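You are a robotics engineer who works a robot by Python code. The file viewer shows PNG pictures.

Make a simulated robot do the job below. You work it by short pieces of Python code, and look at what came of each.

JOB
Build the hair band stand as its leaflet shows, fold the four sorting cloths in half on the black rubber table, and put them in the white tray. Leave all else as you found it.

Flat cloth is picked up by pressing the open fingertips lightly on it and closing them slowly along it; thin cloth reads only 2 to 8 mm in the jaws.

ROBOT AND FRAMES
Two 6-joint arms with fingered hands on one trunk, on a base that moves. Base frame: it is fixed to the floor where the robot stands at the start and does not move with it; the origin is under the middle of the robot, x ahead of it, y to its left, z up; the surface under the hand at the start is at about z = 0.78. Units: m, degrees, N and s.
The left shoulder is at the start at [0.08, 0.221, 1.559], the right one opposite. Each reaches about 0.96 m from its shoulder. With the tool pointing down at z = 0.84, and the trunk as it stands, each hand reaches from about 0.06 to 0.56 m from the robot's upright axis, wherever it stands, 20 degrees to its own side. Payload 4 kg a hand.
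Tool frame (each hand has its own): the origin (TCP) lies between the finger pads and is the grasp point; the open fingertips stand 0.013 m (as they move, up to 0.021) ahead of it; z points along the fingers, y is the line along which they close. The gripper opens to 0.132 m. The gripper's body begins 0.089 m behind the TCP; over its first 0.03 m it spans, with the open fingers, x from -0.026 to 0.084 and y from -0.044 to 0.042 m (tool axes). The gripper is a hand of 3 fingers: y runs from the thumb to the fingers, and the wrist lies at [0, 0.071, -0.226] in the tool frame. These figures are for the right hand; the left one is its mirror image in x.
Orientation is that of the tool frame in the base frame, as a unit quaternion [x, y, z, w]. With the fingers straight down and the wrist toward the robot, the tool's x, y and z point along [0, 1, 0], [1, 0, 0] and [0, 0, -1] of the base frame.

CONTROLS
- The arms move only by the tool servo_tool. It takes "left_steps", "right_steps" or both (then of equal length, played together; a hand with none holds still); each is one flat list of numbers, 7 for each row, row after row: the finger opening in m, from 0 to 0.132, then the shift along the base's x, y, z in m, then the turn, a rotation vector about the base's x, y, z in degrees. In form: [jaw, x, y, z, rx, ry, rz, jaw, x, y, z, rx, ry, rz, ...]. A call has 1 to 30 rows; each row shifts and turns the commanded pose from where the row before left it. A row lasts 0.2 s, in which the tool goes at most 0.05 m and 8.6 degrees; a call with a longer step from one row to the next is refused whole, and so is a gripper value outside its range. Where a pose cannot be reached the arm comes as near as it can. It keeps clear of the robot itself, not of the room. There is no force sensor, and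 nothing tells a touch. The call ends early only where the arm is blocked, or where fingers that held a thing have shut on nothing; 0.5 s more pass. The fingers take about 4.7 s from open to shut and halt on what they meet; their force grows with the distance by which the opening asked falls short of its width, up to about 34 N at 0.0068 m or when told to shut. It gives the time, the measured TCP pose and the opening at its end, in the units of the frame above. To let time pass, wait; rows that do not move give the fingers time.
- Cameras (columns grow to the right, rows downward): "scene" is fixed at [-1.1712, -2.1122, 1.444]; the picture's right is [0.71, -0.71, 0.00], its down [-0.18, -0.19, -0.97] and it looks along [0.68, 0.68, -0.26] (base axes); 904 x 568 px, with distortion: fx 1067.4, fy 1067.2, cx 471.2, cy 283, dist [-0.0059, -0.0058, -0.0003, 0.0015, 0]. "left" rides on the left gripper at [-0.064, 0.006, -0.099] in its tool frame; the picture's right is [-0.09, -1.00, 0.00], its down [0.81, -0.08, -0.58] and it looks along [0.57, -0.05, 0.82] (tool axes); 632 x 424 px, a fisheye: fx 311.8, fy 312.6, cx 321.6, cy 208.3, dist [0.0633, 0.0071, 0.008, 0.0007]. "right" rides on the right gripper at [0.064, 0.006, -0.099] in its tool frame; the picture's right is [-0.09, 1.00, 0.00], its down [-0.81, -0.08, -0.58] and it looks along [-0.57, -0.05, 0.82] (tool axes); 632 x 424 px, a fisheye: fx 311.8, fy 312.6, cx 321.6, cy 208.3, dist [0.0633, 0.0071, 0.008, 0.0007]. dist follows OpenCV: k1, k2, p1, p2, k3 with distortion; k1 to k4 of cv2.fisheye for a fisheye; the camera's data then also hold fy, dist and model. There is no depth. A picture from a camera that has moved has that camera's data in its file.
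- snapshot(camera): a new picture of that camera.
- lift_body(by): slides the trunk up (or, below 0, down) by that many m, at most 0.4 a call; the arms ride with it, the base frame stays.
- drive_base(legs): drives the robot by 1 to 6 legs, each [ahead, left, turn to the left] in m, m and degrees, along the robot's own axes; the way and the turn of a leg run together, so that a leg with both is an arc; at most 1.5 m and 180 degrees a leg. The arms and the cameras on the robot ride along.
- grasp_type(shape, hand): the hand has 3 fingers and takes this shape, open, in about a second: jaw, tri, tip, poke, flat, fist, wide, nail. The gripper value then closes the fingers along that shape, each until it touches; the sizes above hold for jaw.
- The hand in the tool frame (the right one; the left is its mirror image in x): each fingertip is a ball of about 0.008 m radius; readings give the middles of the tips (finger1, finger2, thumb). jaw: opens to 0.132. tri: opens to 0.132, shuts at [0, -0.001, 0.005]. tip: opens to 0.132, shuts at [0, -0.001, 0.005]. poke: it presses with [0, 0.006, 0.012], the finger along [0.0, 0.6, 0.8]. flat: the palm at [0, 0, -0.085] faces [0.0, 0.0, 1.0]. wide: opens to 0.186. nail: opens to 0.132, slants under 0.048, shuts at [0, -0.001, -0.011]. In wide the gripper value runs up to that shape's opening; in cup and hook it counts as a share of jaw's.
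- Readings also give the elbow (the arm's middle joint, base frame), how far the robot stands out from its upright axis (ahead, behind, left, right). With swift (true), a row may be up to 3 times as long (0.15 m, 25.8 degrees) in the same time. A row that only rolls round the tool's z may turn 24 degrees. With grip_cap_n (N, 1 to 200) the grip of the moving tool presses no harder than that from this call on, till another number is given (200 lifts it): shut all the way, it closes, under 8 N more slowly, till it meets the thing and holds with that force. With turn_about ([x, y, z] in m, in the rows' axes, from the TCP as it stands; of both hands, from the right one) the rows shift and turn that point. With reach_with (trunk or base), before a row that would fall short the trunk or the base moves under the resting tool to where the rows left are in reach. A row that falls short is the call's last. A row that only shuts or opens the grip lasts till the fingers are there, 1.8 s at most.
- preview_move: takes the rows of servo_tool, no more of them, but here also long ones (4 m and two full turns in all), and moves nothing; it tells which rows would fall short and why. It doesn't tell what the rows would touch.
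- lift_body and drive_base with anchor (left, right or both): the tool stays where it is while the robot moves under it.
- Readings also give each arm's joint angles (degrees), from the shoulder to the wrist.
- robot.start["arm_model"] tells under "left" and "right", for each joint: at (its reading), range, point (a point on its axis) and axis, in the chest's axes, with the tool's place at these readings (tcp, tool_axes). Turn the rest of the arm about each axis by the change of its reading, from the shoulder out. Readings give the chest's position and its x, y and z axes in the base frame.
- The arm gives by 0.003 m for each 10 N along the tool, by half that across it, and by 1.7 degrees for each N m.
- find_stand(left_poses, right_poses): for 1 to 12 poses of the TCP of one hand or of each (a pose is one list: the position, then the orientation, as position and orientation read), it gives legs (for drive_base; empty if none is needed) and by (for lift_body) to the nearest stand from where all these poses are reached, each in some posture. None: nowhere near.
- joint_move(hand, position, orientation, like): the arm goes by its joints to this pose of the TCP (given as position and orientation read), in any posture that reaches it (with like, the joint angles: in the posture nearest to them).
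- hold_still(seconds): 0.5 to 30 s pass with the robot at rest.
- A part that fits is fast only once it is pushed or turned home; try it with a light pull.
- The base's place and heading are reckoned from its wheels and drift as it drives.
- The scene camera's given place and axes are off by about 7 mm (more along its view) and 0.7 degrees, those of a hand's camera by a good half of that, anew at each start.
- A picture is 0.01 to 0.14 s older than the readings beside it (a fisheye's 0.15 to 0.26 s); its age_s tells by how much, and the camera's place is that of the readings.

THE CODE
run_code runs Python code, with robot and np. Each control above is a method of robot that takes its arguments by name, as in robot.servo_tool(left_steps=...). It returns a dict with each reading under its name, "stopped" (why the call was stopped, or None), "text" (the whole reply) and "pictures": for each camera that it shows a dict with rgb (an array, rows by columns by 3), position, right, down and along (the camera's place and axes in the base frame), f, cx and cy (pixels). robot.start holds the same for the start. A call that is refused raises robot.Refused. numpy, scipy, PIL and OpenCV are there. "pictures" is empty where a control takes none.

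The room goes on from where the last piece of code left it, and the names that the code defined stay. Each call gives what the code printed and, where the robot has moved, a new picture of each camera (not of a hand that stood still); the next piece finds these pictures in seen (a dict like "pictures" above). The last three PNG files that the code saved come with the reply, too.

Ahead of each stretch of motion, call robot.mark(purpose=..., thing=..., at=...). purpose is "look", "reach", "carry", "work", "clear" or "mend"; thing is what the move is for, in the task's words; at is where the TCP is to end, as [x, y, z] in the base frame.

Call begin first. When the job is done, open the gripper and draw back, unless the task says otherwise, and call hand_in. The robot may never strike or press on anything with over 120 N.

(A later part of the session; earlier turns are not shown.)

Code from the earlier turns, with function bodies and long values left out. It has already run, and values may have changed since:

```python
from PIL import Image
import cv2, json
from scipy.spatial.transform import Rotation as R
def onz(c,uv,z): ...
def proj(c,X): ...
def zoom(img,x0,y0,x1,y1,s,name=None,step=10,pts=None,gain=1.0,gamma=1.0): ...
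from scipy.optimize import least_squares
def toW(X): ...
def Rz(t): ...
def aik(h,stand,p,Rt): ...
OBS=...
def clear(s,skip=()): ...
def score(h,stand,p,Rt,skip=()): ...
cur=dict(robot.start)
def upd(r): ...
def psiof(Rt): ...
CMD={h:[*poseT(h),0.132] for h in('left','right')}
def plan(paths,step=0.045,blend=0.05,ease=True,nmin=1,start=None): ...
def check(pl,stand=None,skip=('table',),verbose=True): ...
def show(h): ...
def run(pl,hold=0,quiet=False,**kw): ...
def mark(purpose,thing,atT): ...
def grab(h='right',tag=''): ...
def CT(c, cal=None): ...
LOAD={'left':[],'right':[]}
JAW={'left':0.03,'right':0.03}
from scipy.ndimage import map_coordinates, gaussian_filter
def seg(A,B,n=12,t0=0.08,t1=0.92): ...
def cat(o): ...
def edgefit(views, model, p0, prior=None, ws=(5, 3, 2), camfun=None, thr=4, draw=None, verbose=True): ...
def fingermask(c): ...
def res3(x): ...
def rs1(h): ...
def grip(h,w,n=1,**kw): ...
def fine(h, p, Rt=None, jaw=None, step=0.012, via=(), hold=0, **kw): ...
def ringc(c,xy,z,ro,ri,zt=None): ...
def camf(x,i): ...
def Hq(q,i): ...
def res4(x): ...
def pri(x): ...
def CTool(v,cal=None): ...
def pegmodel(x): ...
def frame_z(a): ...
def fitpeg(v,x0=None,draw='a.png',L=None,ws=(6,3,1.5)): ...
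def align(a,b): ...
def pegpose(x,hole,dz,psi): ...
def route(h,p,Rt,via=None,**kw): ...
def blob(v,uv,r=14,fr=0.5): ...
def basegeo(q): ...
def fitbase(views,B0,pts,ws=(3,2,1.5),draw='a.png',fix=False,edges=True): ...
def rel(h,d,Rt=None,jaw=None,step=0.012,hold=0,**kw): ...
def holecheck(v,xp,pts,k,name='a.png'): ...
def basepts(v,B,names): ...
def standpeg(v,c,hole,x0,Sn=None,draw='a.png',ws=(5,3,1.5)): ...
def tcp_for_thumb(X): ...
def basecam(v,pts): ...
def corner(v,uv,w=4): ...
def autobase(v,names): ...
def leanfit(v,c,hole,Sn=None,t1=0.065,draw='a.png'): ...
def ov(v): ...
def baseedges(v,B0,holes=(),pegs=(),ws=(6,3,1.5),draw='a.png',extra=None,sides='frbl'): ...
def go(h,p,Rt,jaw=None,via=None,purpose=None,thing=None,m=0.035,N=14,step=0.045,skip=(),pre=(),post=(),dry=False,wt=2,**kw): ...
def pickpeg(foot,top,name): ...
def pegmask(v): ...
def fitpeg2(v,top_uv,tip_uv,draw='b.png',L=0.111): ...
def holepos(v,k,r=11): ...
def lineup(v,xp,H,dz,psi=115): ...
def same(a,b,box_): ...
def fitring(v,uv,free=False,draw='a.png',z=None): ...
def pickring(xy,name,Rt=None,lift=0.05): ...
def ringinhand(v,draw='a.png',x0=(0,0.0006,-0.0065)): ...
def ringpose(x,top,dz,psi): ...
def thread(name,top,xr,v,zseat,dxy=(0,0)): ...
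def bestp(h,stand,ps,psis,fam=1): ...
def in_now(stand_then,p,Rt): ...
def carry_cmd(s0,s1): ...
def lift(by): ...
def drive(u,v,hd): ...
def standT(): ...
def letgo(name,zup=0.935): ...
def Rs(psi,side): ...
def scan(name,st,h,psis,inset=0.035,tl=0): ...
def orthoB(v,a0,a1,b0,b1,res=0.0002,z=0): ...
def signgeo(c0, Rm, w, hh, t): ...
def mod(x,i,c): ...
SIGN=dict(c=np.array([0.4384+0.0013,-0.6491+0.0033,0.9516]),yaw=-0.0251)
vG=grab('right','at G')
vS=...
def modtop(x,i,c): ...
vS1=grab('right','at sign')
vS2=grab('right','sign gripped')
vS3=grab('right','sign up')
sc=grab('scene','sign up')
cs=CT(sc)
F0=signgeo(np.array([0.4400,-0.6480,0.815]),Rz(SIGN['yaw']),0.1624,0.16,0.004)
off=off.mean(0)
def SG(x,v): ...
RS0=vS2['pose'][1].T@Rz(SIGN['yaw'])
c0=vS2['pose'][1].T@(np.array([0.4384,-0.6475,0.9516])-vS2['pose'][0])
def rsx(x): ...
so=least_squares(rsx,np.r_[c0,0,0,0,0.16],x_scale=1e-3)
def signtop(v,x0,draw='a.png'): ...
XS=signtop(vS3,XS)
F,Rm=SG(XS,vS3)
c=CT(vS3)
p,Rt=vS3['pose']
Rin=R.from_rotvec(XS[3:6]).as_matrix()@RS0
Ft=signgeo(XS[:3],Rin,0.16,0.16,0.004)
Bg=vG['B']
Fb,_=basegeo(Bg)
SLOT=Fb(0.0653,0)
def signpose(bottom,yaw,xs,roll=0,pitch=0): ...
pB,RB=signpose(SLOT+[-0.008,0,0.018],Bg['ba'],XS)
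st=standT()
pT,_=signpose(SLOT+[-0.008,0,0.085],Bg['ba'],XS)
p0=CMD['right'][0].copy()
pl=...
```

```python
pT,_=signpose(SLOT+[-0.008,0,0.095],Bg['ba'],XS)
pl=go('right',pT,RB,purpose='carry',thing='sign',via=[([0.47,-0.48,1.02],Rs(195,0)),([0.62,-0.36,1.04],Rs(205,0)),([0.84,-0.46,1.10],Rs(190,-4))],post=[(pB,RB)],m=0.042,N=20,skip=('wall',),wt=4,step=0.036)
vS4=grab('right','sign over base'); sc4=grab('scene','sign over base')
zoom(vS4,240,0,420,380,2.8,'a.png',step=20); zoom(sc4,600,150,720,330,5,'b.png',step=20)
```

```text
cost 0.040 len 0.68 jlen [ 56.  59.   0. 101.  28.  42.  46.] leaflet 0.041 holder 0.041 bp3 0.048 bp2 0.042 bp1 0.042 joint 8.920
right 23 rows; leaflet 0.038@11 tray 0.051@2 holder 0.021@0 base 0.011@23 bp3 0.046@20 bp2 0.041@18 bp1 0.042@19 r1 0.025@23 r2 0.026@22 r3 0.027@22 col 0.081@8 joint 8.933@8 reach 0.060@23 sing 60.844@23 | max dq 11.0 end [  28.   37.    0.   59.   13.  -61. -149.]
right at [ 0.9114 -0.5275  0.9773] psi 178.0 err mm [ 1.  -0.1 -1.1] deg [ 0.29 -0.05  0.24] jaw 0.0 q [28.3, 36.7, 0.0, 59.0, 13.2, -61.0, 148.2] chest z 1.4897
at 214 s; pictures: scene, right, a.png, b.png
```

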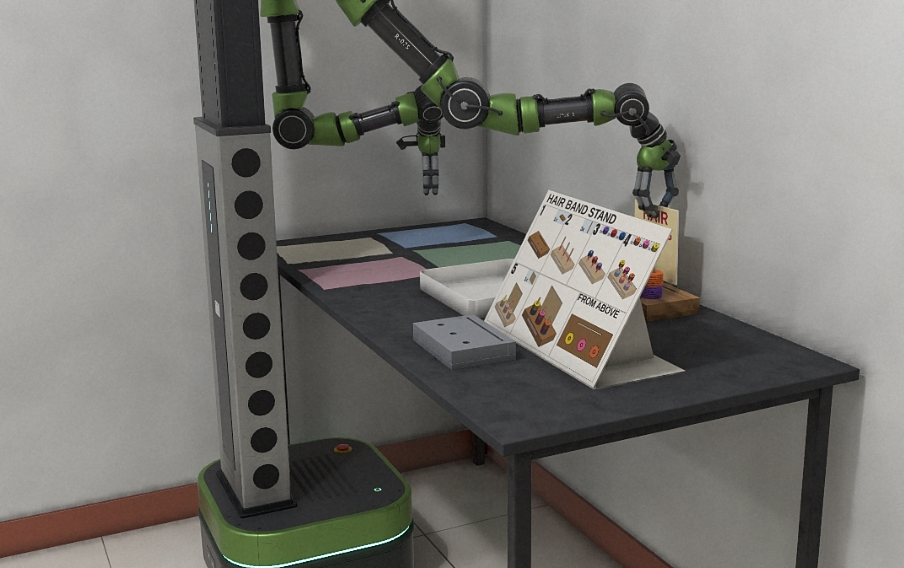

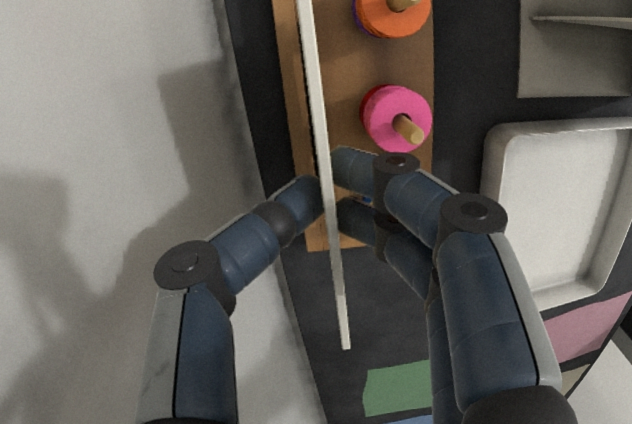

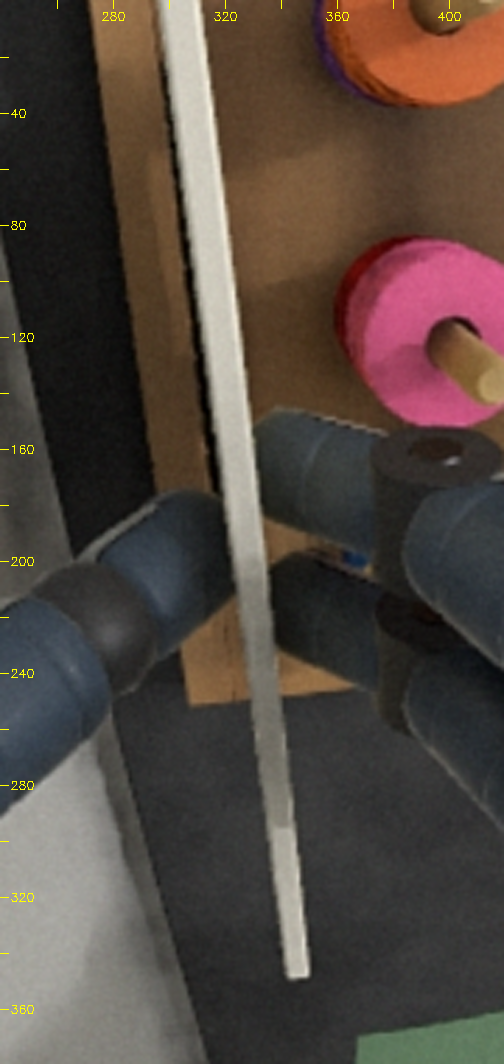

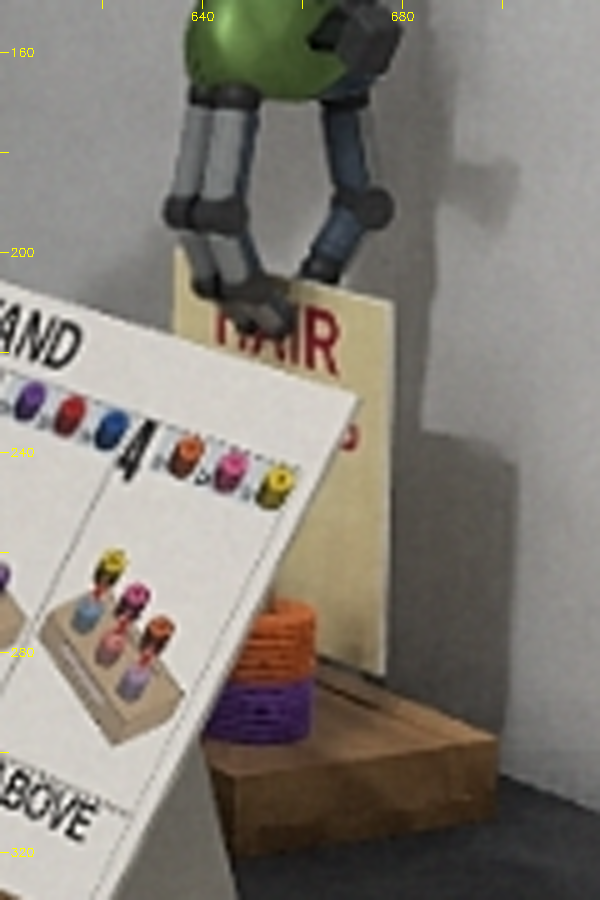

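```python
zoom(sc4,625,190,705,322,8,'b.png',step=10)
zoom(vS4,270,0,350,130,8,'a.png',step=10,gamma=0.7)
c_,Hs,B4=baseedges(vS4,Bg,ws=(6,3,1.5),draw='c.png',sides='flb') if 'mask' in vS4 else (None,None,None)
m=fingermask(vS4).astype(np.uint8); cv2.fillPoly(m,[np.int32([(292,0),(316,0),(354,355),(337,355),(318,200)]),np.int32([(345,0),(440,0),(440,155),(355,155)])],1); vS4['mask']=m>0
c_,Hs,B4=baseedges(vS4,Bg,ws=(6,3,1.5),draw='c.png',sides='flb')
```

```text
edges 23 median px 0.10 90% 0.31
base [ 0.8513 -0.5221] -1.47
at 214 s; pictures: b.png, a.png, c.png
```

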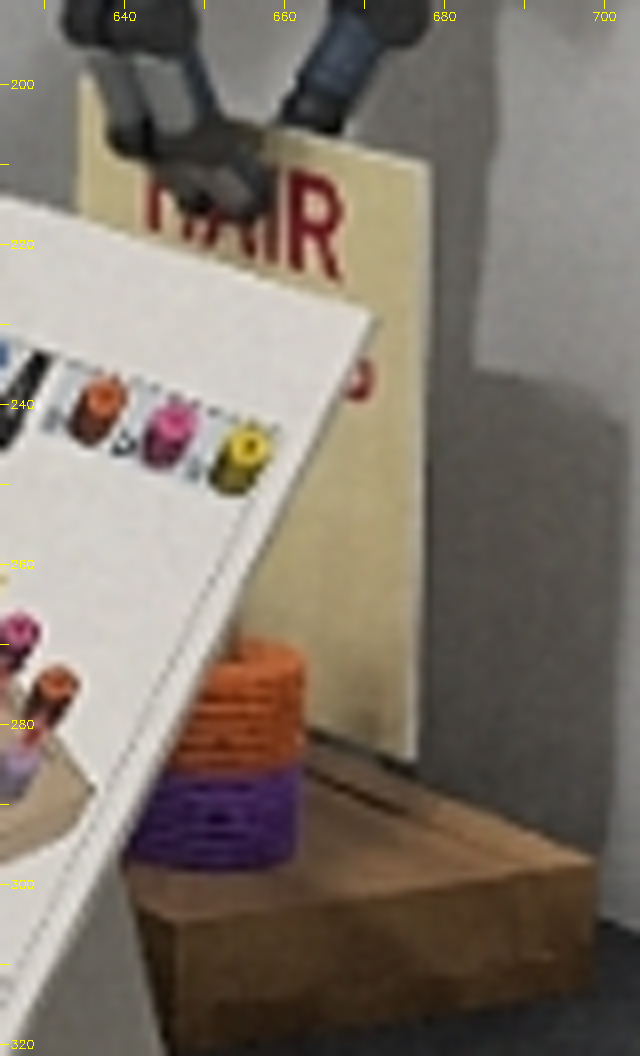

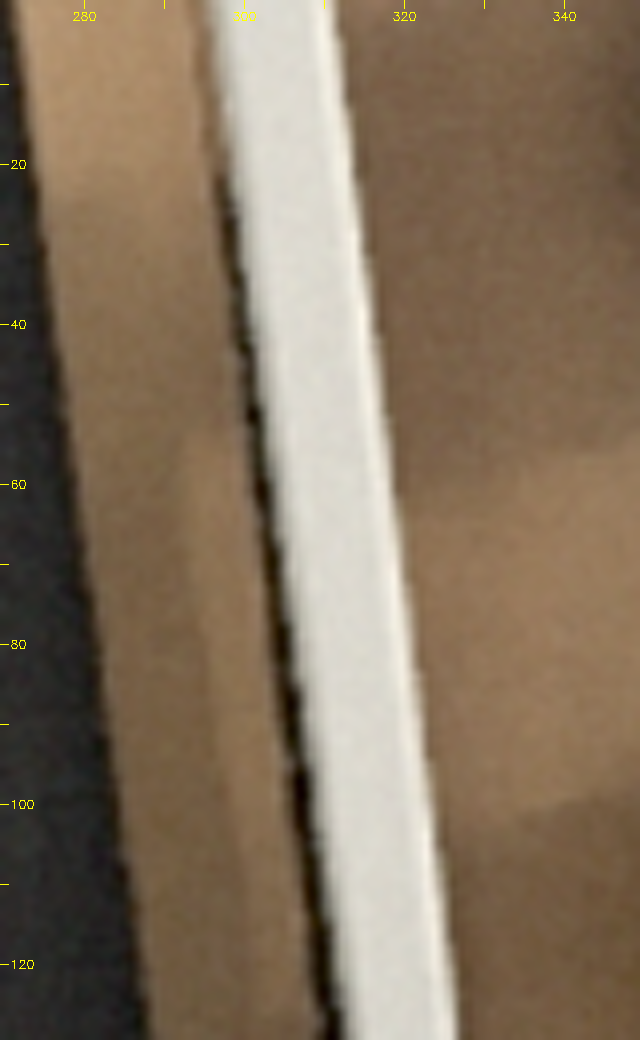

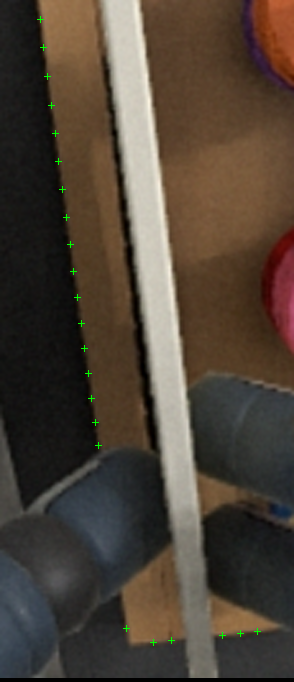

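```python
def shiftcam(c,d):
    c=dict(c); c['cx']=c['cx']+d[0]; c['cy']=c['cy']+d[1]; return c
def scenebase(sc,B,draw='b.png'):
    F,_=basegeo(B); a,b,w=B['uf'],B['ub'],B['hw']; dn=np.array([0,0,-0.036])
    def m(x,i,c): return cat([seg(F(a,-w),F(b,-w),20),seg(F(b,-w),F(b,-0.06),14),seg(F(b,-w),F(b,-w)+dn,8,0.15,0.85),seg(F(a,-w),F(a,-w)+dn,8,0.15,0.85),seg(F(a,-w)+dn,F(b,-w)+dn,16)])
    x,sd=edgefit([sc],m,[0,0],camfun=lambda x,i:shiftcam(CT(sc),x*1000),ws=(4,2,1.5),draw=draw,thr=3); print('scene offset',x*1000,sd*1000); return shiftcam(CT(sc),x*1000)
cs4=scenebase(sc4,B4)
Fb,_=basegeo(B4); SLOT=Fb(0.0653,0)
print('slot end in scene',proj(cs4,Fb(0.0653,-0.0812)[None]),'hand',proj(c_,np.array([Fb(0.0653+0.0027,-0.0812),Fb(0.0653+0.0032,-0.0812),Fb(0.0653+0.0027,0),Fb(0.0653+0.0032,0)])))
def signfit(v,sc,cs,x0,cv=None,draw='a.png',bottom=True,zmax=0.155):
    cv=cv or CT(v); vv=dict(v); vv['mask']=np.zeros(v['rgb'].shape[:2],bool)
    def m(x,i,c):
        F,_=SG(x,v)
        if i==0: return cat([seg(F(-1,1,0),F(-1,-0.6,0),40),seg(F(-1,1,0),F(1,1,0),5,0.3,0.7),seg(F(1,1,0),F(1,0.55,0),10)])
        o=[seg(F(1,-1,0.004),F(1,-1,zmax),30),seg(F(1,-0.4,0),F(1,-0.95,0),12),seg(F(-1,1,0.003),F(-1,1,0.025),6)]
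        if bottom: o.append(seg(F(-1,-0.45,0.16),F(-1,-0.95,0.16),10))
        return cat(o)
    def pri(x):
        F,Rm=SG(x,v); p,Rt=v['pose']; t=np.array([0,-0.001,0.0045]); return np.r_[(p+Rt@t-F(0,0,0))@Rm[:,0]/0.001,(x[:3]-x0[:3])/0.01,(x[3:6]-x0[3:6])/0.1]
    x,sd=edgefit([vv,sc],m,x0[:6],prior=pri,camfun=lambda x,i:(cv,cs)[i],ws=(8,4,2,1.5),draw=None if draw is None else draw,thr=3) if False else edgefit2([vv,sc],m,x0[:6],pri,(cv,cs),draw)
    return np.r_[x,0.16],sd
def edgefit2(vs,m,x0,pri,cams,draw):
    return edgefit(vs,m,x0,prior=pri,camfun=lambda x,i:cams[i],ws=(2.5,2,1.5),draw=draw,thr=3)
def rsx(x):
    F,Rm=SG(x,vS4); p,Rt=vS4['pose']
    o=[proj(cs4,F(1,-1,0)[None])[0]-(678.2,209.4),proj(cs4,F(1,-1,0.16)[None])[0]-(676.4,284.5),proj(cs4,F(-1,1,0)[None])[0]-(634.3,198.6),(proj(c_,F(0,1,0)[None])[0]-(346,348.5))*2]
    return np.r_[np.concatenate(o),(p+Rt@[0,-0.001,0.0045]-F(0,0,0))@Rm[:,0]/0.001,(x[3]-XS[3])/0.01,(x[5]-XS[5])/0.005]
so=least_squares(rsx,XS[:6],x_scale=1e-3); print(so.x,np.degrees(so.x[3:]),np.round(so.fun,1))
X4,sd=signfit(vS4,sc4,cs4,so.x,c_); print(X4,np.degrees(X4[3:6]),sd)
F,Rm=SG(X4,vS4); Rb=Rz(B4['ba'])
for b in(-1,1): print('bottom corner rel slot',Rb.T@(F(0,b,0.16)-Fb(0.0653,0.08*b)))
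print('euler',R.from_matrix(Rb.T@Rm).as_euler('xyz',degrees=True),'cam off plane',(c_['position']-F(0,0,0))@Rm[:,0])
```

```text
edges 61 median px 0.19 90% 0.45
scene offset [ 0.3969 -0.8672] [0.1502 0.0849]
slot end in scene [[674.8464 291.1799]] hand [[295.9112  21.9025]
 [295.2867  21.977 ]
 [307.2248 118.5673]
 [306.6497 118.6329]]
[ 0.0035  0.0017 -0.014   0.0672  0.0297 -0.0076] [ 3.8501  1.7034 -0.4329] [ 0.3  0.2  0.1 -0.2 -0.3  0.  -0.4  0.1  1.6  0.3 -0.5]
edges 113 median px 0.12 90% 0.35
[ 0.0018  0.0011 -0.0132  0.0706  0.0285 -0.0181  0.16  ] [ 4.0426  1.6333 -1.0397] [0.0007 0.     0.0002 0.0043 0.004  0.0009]
bottom corner rel slot [-0.0029 -0.0081  0.0166]
bottom corner rel slot [-0.006  -0.0082  0.0128]
euler [-1.3572 -0.2982  1.1231] cam off plane 0.001349768340738608
at 214 s; pictures: b.png, a.png
```

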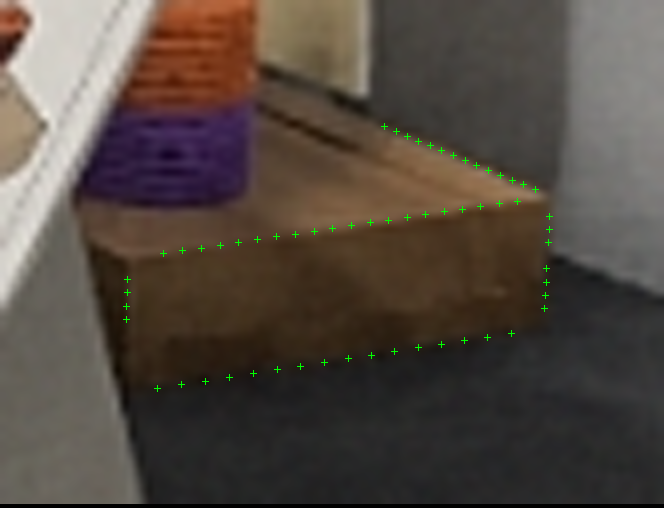

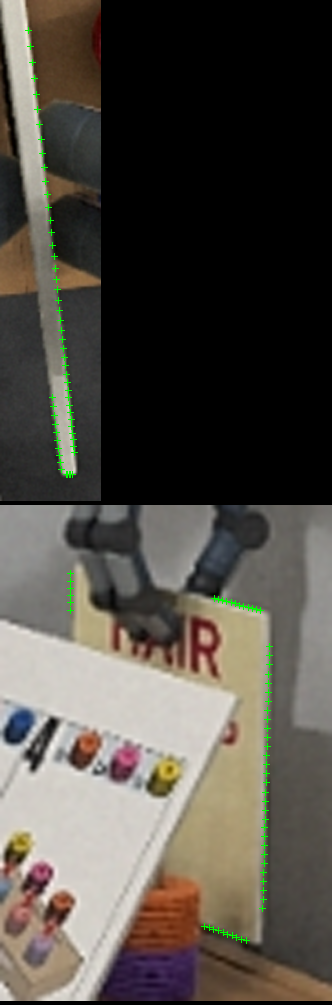

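```python
import matplotlib; matplotlib.use('Agg'); import matplotlib.pyplot as plt
def slotprof(v,c,B,bs=(-0.075,-0.05,-0.02,0.01,0.035),name='a.png'):
    Fb,_=basegeo(B); aa=np.arange(0.045,0.092,0.0001); fig,ax=plt.subplots(len(bs),1,figsize=(11,9),sharex=True); f=v['rgb'].astype(float)
    for k,b in enumerate(bs):
        acc=0
        for db in np.linspace(-0.004,0.004,9):
            uv=proj(c,np.array([Fb(a,b+db) for a in aa])); acc=acc+np.stack([map_coordinates(f[...,j],[uv[:,1],uv[:,0]],order=3) for j in range(3)],1)/9
        for j,col in enumerate('rgb'): ax[k].plot((aa-0.0653)*1000,acc[:,j],col)
        ax[k].set_ylabel('b=%d'%(b*1000)); ax[k].set_xticks(np.arange(-20,27,2)); ax[k].grid()
    plt.tight_layout(); plt.savefig(name,dpi=90); plt.close()
try: slotprof(vS4,c_,B4)
except Exception as e: print(e)
print('camera rel slot',Rb.T@(c_['position']-SLOT))
```

```text
Traceback (most recent call last):
  File "code125", line 1, in <module>
    import matplotlib; matplotlib.use('Agg'); import matplotlib.pyplot as plt
    ^^^^^^^^^^^^^^^^^
ModuleNotFoundError: No module named 'matplotlib'
at 214 s; pictures: none, as the robot has not moved
```

```python
def slotprof(v,c,B,bs=(-0.075,-0.05,-0.02,0.01,0.035),name='a.png'):
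    Fb,_=basegeo(B); aa=np.arange(0.0453,0.0913,0.0001); f=v['rgb'].astype(float); H=170; im=np.full((H*len(bs)+20,1150,3),255,np.uint8)
    for t in range(-20,26,2):
        x=int((t+20)*25); cv2.line(im,(x,0),(x,H*len(bs)),(200,200,200) if t else (0,0,0),1); cv2.putText(im,str(t),(x-8,H*len(bs)+15),0,0.4,(0,0,0),1)
    for k,b in enumerate(bs):
        acc=0
        for db in np.linspace(-0.004,0.004,9):
            uv=proj(c,np.array([Fb(a,b+db) for a in aa])); acc=acc+np.stack([map_coordinates(f[...,j],[uv[:,1],uv[:,0]],order=3) for j in range(3)],1)/9
        for j,col in enumerate([(220,0,0),(0,160,0),(0,0,220)]): cv2.polylines(im,[np.int32(np.c_[(aa-0.0453)*25000,H*(k+1)-acc[:,j]*H/260])],False,col,1,cv2.LINE_AA)
        cv2.putText(im,'b=%d'%(b*1000),(5,H*k+15),0,0.5,(0,0,0),1)
    Image.fromarray(im).save(name)
slotprof(vS4,c_,B4)
print('camera rel slot',Rb.T@(c_['position']-SLOT))
```

```text
camera rel slot [-0.0034 -0.0598  0.2679]
at 214 s; pictures: a.png
```

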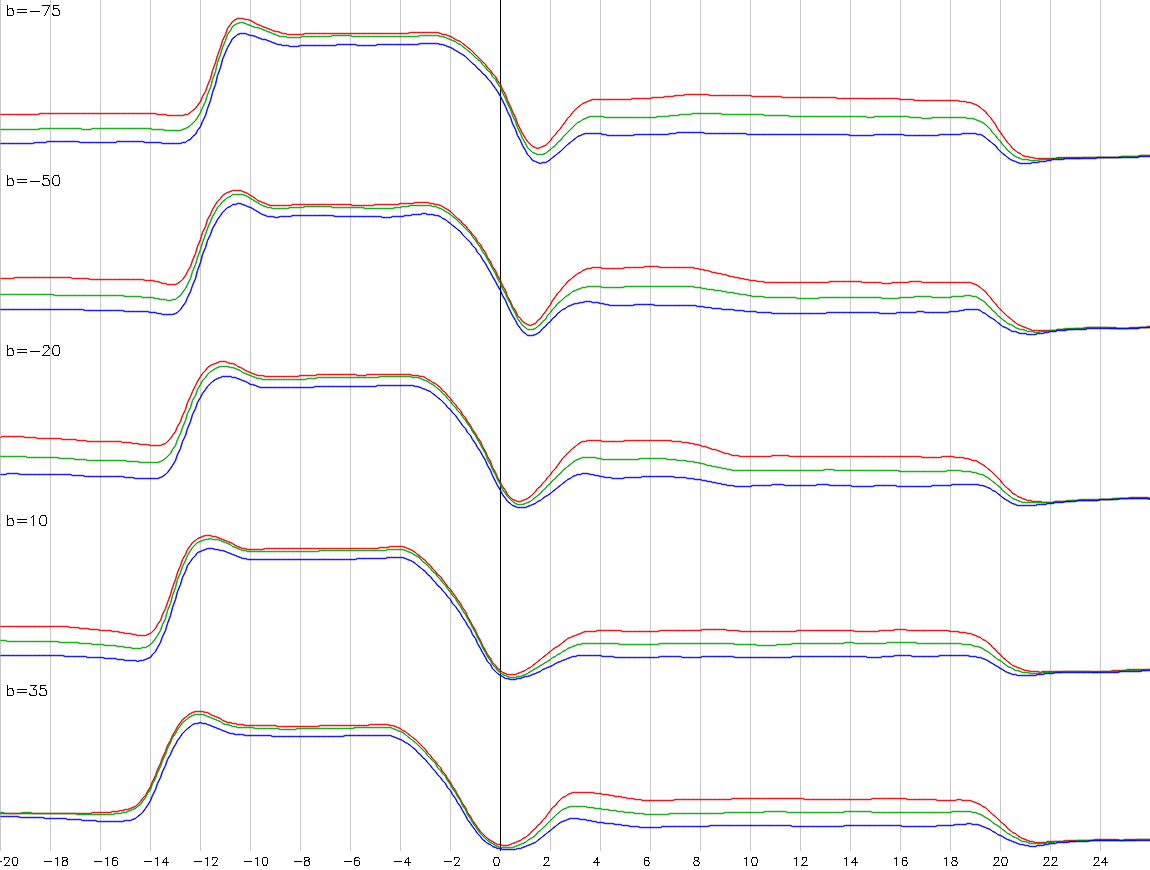

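```python
def rowprof(vs,rows,name='a.png'):
    H=200; im=np.full((H*len(vs),1150,3),255,np.uint8)
    for k,v in enumerate(vs):
        f=v['rgb'].astype(float)
        for q,row in enumerate(rows):
            xs=np.arange(-14,14,0.1); g=f[row,280:360].sum(1); 
            ct=CTool(v); x0=np.interp(row,[20,200,350],v['xc']); sl=(np.interp(row+5,[20,200,350],v['xc'])-np.interp(row-5,[20,200,350],v['xc']))/10
            acc=sum(np.stack([map_coordinates(f[...,j],[xs*0+row+d,x0+xs+sl*d],order=3) for j in range(3)],1) for d in range(-6,7))/13
            for t in range(-14,15,2): cv2.line(im,(int(q*380+(t+14)*13),H*k),(int(q*380+(t+14)*13),H*(k+1)-10),(215,215,215),1)
            for j,col in enumerate([(220,0,0),(0,160,0),(0,0,220)]): cv2.polylines(im,[np.int32(np.c_[q*380+(xs+14)*13,H*(k+1)-acc[:,j]*H/265])],False,col,1,cv2.LINE_AA)
            cv2.putText(im,'%s row %d'%(v['tag'],row),(q*380+5,H*k+15),0,0.5,(0,0,0),1)
    Image.fromarray(im).save(name)
vS['xc']=[323,336,346]; vS1['xc']=[301,318,339]; vS2['xc']=[307,325,343]; vS3['xc']=[310,329,346]; vS4['xc']=[306,328,346]
rowprof([vS,vS1,vS2,vS3,vS4],[60,130,262])
```

```text
at 214 s; pictures: a.png
```

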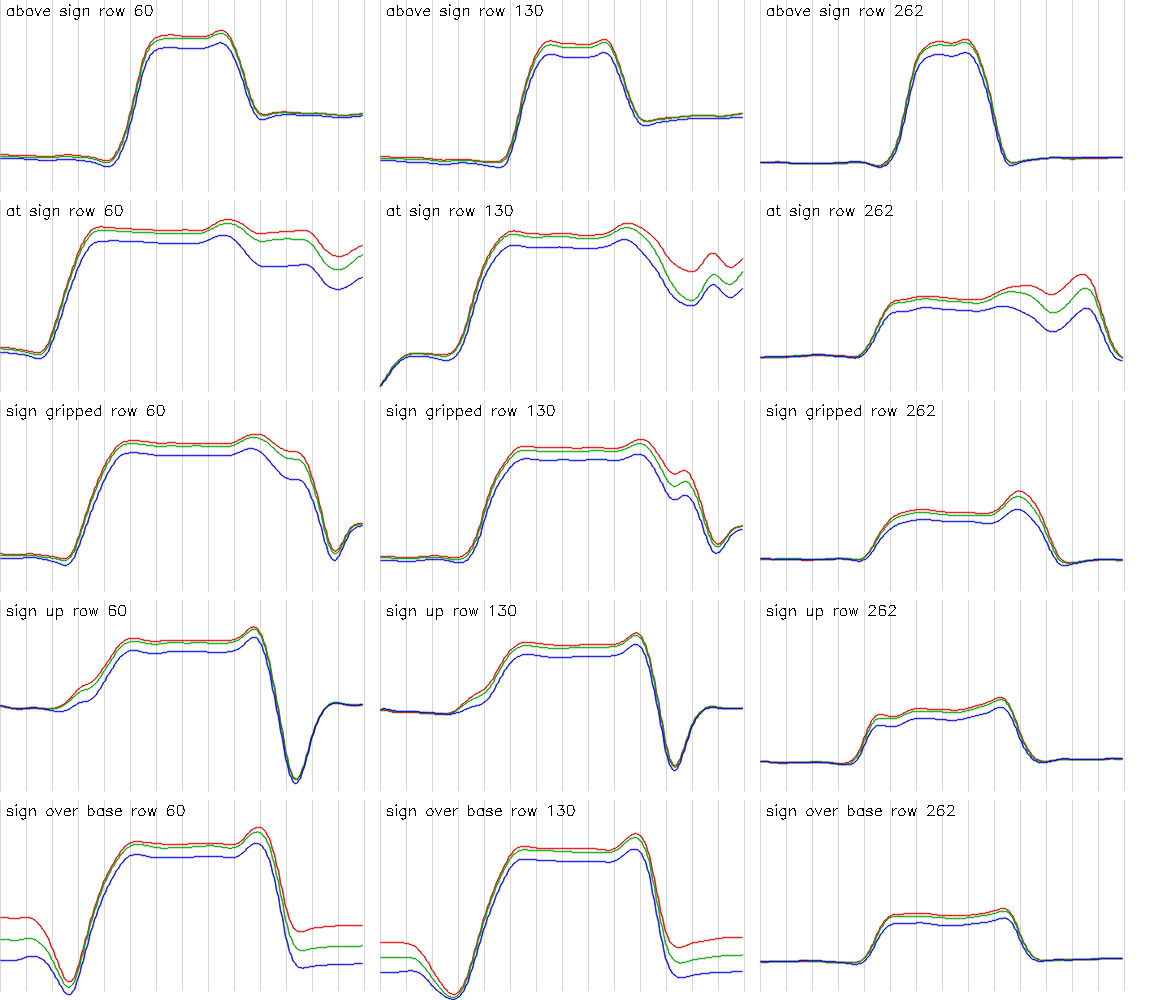

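```python
SLOT=Fb(0.0649,0); Rb=Rz(B4['ba'])
def corners(x,v,Fb=Fb):
    F,Rm=SG(x,v); return np.array([Rb.T@(F(0,b,0.16)-Fb(0.0649,0.08*b)) for b in(-1,1)])
def adj_(d):
    x=X4.copy(); x[3]+=d[0]; x[5]+=d[1]; return x
so=least_squares(lambda d:(corners(adj_(d),vS4)[:,0]-[-0.0013,-0.0037])*1000,[0,0],x_scale=1e-3); X5=adj_(so.x); print(np.degrees(X5[3:6]),corners(X5,vS4))
def signmove(x,v,dv,zlow,roll,du=0,dyaw=0):
    # returns the commanded pose that puts the right bottom corner zlow above the base top
    pm,Rm_=v['pose']; pt,Rt=signpose(SLOT+Rb@[du,dv,0]+[0,0,zlow+0.08*np.sin(np.radians(abs(roll)))],B4['ba']+np.radians(dyaw),x,roll=roll)
    return v['cmd'][0]+(pt-pm),Rt@Rm_.T@v['cmd'][1]
vS4['cmd']=(CMD['right'][0].copy(),CMD['right'][1].copy())
p,Rt=signmove(X5,vS4,0.0025,0.004,2.2); print(p-CMD['right'][0])
mark('carry','sign',SLOT+[0,0,0.12]); pl=plan({'right':[(p,Rt)]},step=0.007); check(pl); run(pl)
vS5=grab('right','sign hover'); vS5['cmd']=(CMD['right'][0].copy(),CMD['right'][1].copy()); sc5=grab('scene','sign hover')
def basefit2(v):
    m=fingermask(v).astype(np.uint8); cv2.fillPoly(m,[np.int32([(292,0),(316,0),(354,355),(337,355),(318,200)]),np.int32([(345,0),(440,0),(440,155),(355,155)])],1); v['mask']=m>0
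    return baseedges(v,B4,ws=(4,2,1.5),draw=None,sides='flb')
c5,_,B5=basefit2(vS5); slotprof(vS5,c5,B5); print('camera rel slot',Rb.T@(c5['position']-basegeo(B5)[0](0.0653,0)))
cs5=scenebase(sc5,B5,draw=None); X6,sd=signfit(vS5,sc5,cs5,X5,c5,draw=None); print(X6,np.degrees(X6[3:6]),corners(X6,vS5,basegeo(B5)[0]),corners(X5,vS5,basegeo(B5)[0]))
zoom(sc5,645,255,705,315,10,'b.png',step=10)
```

```text
[ 4.5769  1.6333 -0.7346] [[-0.0013 -0.0081  0.0166]
 [-0.0037 -0.0082  0.0128]]
[ 0.0048  0.0014 -0.0076]
right 5 rows; wall 0.028@5 base -0.001@5 bp3 0.046@0 bp2 0.044@0 bp1 0.043@0 r1 0.025@0 r2 0.026@0 r3 0.027@0 joint 23.098@5 reach 0.047@5 sing 60.335@5 | max dq 2.0 end [  29.   39.    0.   53.   15.  -60. -149.]
right at [ 0.9156 -0.5262  0.9695] psi 177.3 err mm [ 0.4 -0.2 -1.3] deg [ 0.   -0.08  0.14] jaw 0.0 q [28.8, 39.3, 0.0, 53.3, 15.4, -60.0, 148.7] chest z 1.4897
edges 20 median px 0.12 90% 0.32
base [ 0.8516 -0.522 ] -1.53
camera rel slot [ 0.001  -0.0646  0.2569]
edges 60 median px 0.18 90% 0.51
scene offset [ 0.3299 -0.8619] [0.1457 0.0874]
edges 111 median px 0.10 90% 0.34
[ 0.0015  0.0011 -0.0132  0.0734  0.0305 -0.0163  0.16  ] [ 4.2053  1.7469 -0.9311] [[-0.0017  0.0016  0.0043]
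 [-0.0021  0.0016  0.0093]] [[-0.0008  0.0017  0.0042]
 [-0.0007  0.0016  0.0095]]
at 215 s; pictures: scene, right, a.png, b.png
```

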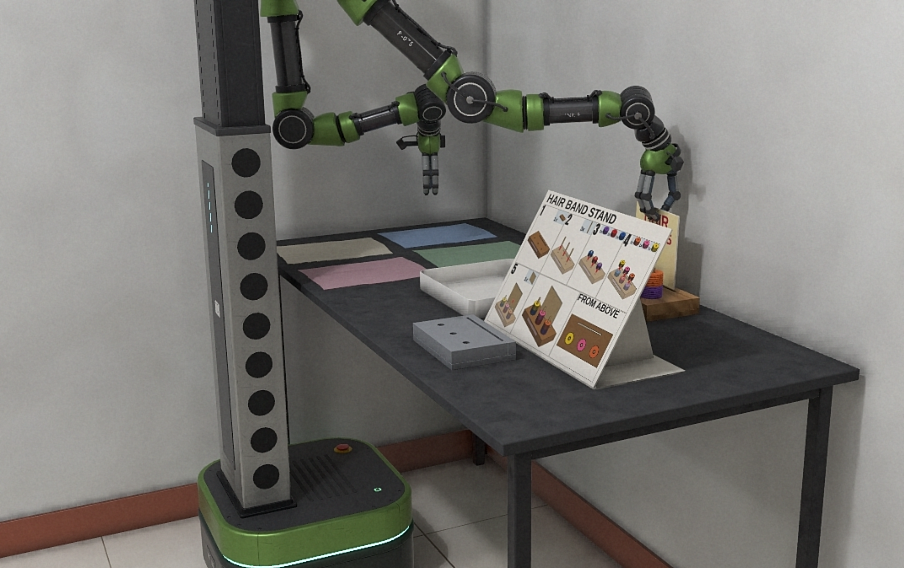

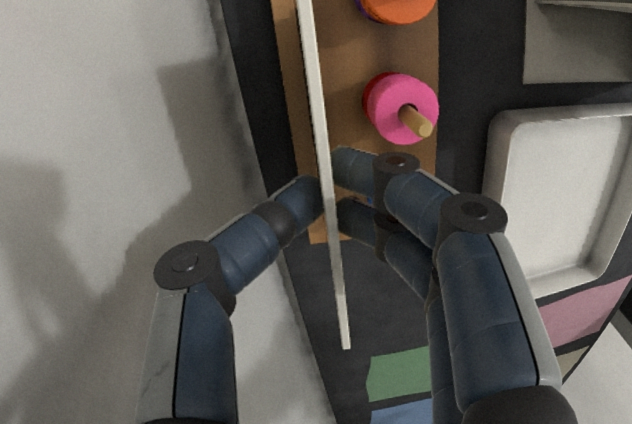

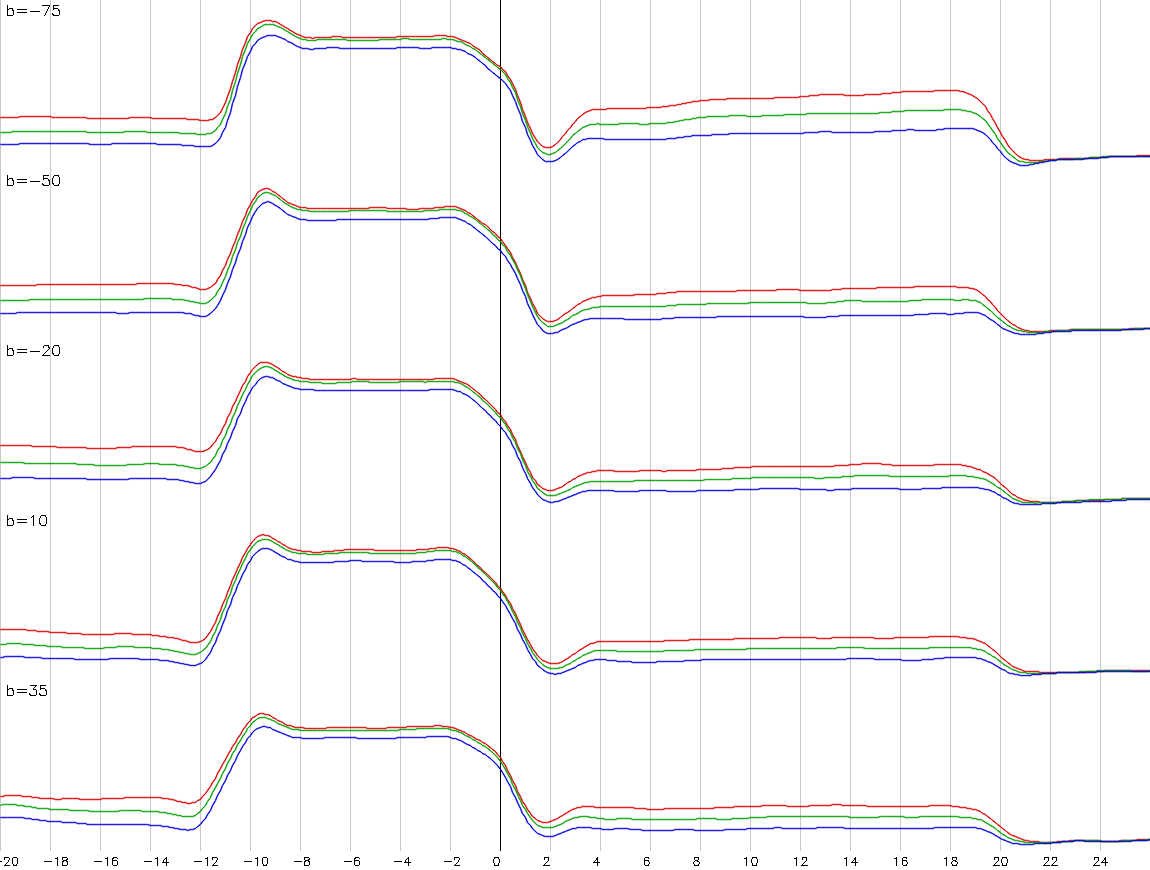

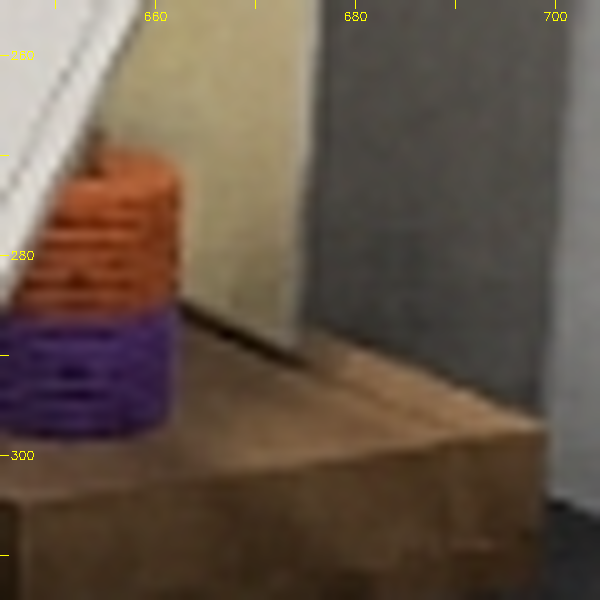

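```python
p0=CMD['right'][0].copy(); d=Rb@[0.0011,0.0006,0]
rows=[np.r_[0,toW(d+[0,0,-0.001]),0,0,0],np.r_[0,toW([0,0,-0.002]),0,0,0],np.r_[0,toW([0,0,-0.0025]),0,0,0],np.r_[0,toW([0,0,-0.0025]),0,0,0]]
r=upd(robot.servo_tool(right_steps=[float(x) for x in np.ravel(rows)])); CMD['right'][0]=p0+d+[0,0,-0.008]; show('right'); print(r['stopped'])
vS6=grab('right','sign corner in'); vS6['cmd']=(CMD['right'][0].copy(),CMD['right'][1].copy()); sc6=grab('scene','sign corner in')
c6,_,B6=basefit2(vS6); slotprof(vS6,c6,B6)
X7,sd=signfit(vS6,sc6,cs5,X6,c6,draw=None,bottom=False,zmax=0.14); print(X7,np.degrees(X7[3:6]),corners(X7,vS6,basegeo(B6)[0]))
print(same(vS5,vS6,(335,330,360,360)))
zoom(sc6,645,255,705,315,10,'b.png',step=10)
```

```text
right at [ 0.9169 -0.5257  0.9632] psi 177.1 err mm [ 0.6 -0.3  0.4] deg [-0.07 -0.18 -0.01] jaw 0.0 q [28.7, 39.6, 0.0, 51.7, 15.6, -58.7, 148.4] chest z 1.4898
None
edges 29 median px 0.14 90% 0.32
base [ 0.8506 -0.523 ] -1.41
edges 103 median px 0.11 90% 0.30
[ 0.003   0.001  -0.0142  0.0604  0.0372 -0.0239  0.16  ] [ 3.4618  2.1302 -1.3719] [[-0.001   0.0004 -0.0004]
 [-0.0018  0.0004  0.0035]]
(array([ 0, -1]), np.float32(0.9760122))
at 217 s; pictures: scene, right, a.png, b.png
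```

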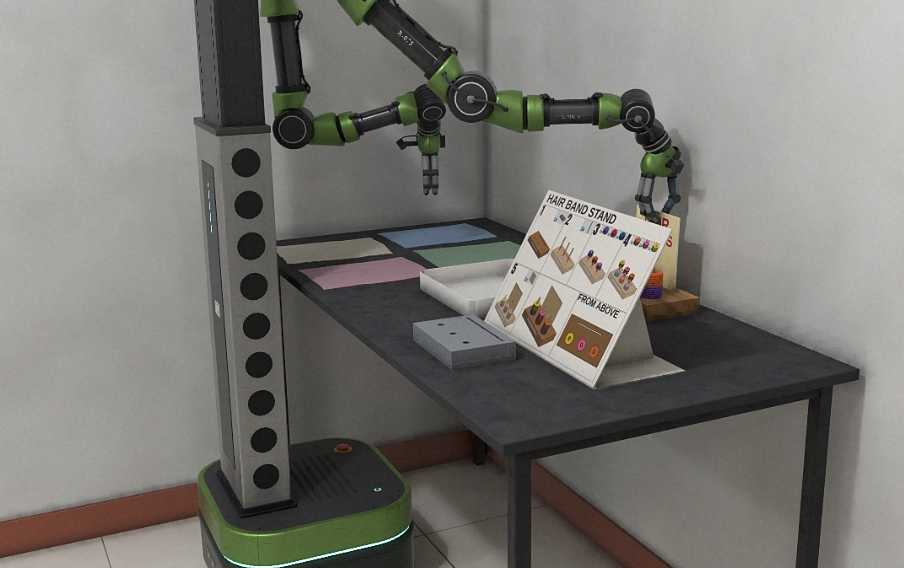

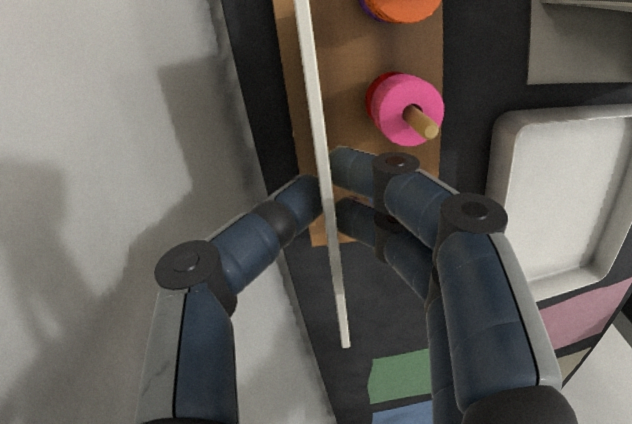

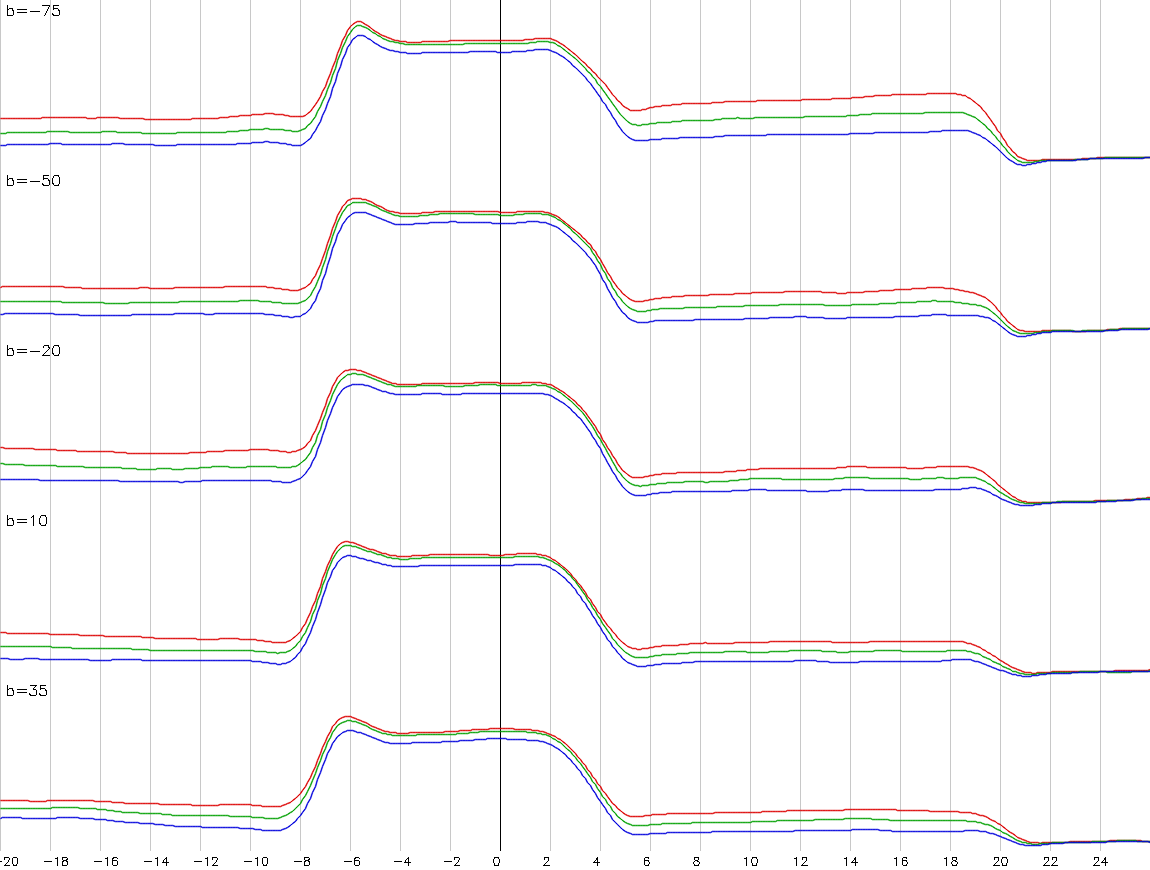

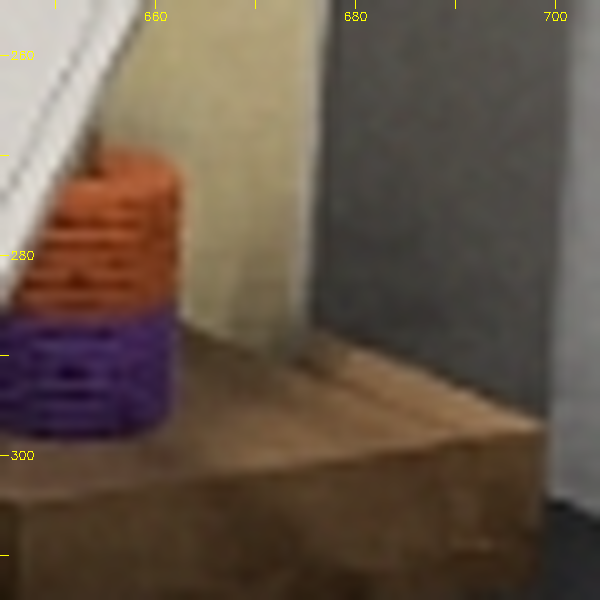

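```python
mark('mend','sign',SLOT+[0,0,0.15])
rel('right',Rb@[-0.0045,0,0.0005],step=0.003)
vS7=grab('right','sign pivot'); vS7['cmd']=(CMD['right'][0].copy(),CMD['right'][1].copy()); sc7=grab('scene','sign pivot')
c7,_,B7_=basefit2(vS7); slotprof(vS7,c7,B7_); print('camera rel slot',Rb.T@(c7['position']-basegeo(B7_)[0](0.0653,0)))
X8,sd=signfit(vS7,sc7,cs5,X7,c7,draw=None,bottom=False,zmax=0.14); print(X8,np.degrees(X8[3:6]),corners(X8,vS7,basegeo(B7_)[0]))
zoom(vS7,270,0,350,130,8,'b.png',step=10,gamma=0.7)
```

```text
right at [ 0.9121 -0.5252  0.9628] psi 177.3 err mm [ 0.3  0.1 -0.5] deg [-0.16 -0.1   0.15] jaw 0.0 q [28.9, 38.7, 0.0, 53.4, 15.6, -59.4, 148.4] chest z 1.4897
edges 21 median px 0.08 90% 0.36
base [ 0.8517 -0.5223] -1.59
camera rel slot [-0.0026 -0.0632  0.2502]
edges 103 median px 0.09 90% 0.32
[ 0.0011  0.0008 -0.0132  0.076   0.0575 -0.0288  0.16  ] [ 4.3535  3.2965 -1.6509] [[-0.0037 -0.0014 -0.0001]
 [-0.0065 -0.0014  0.0002]]
at 218 s; pictures: scene, right, a.png, b.png
```

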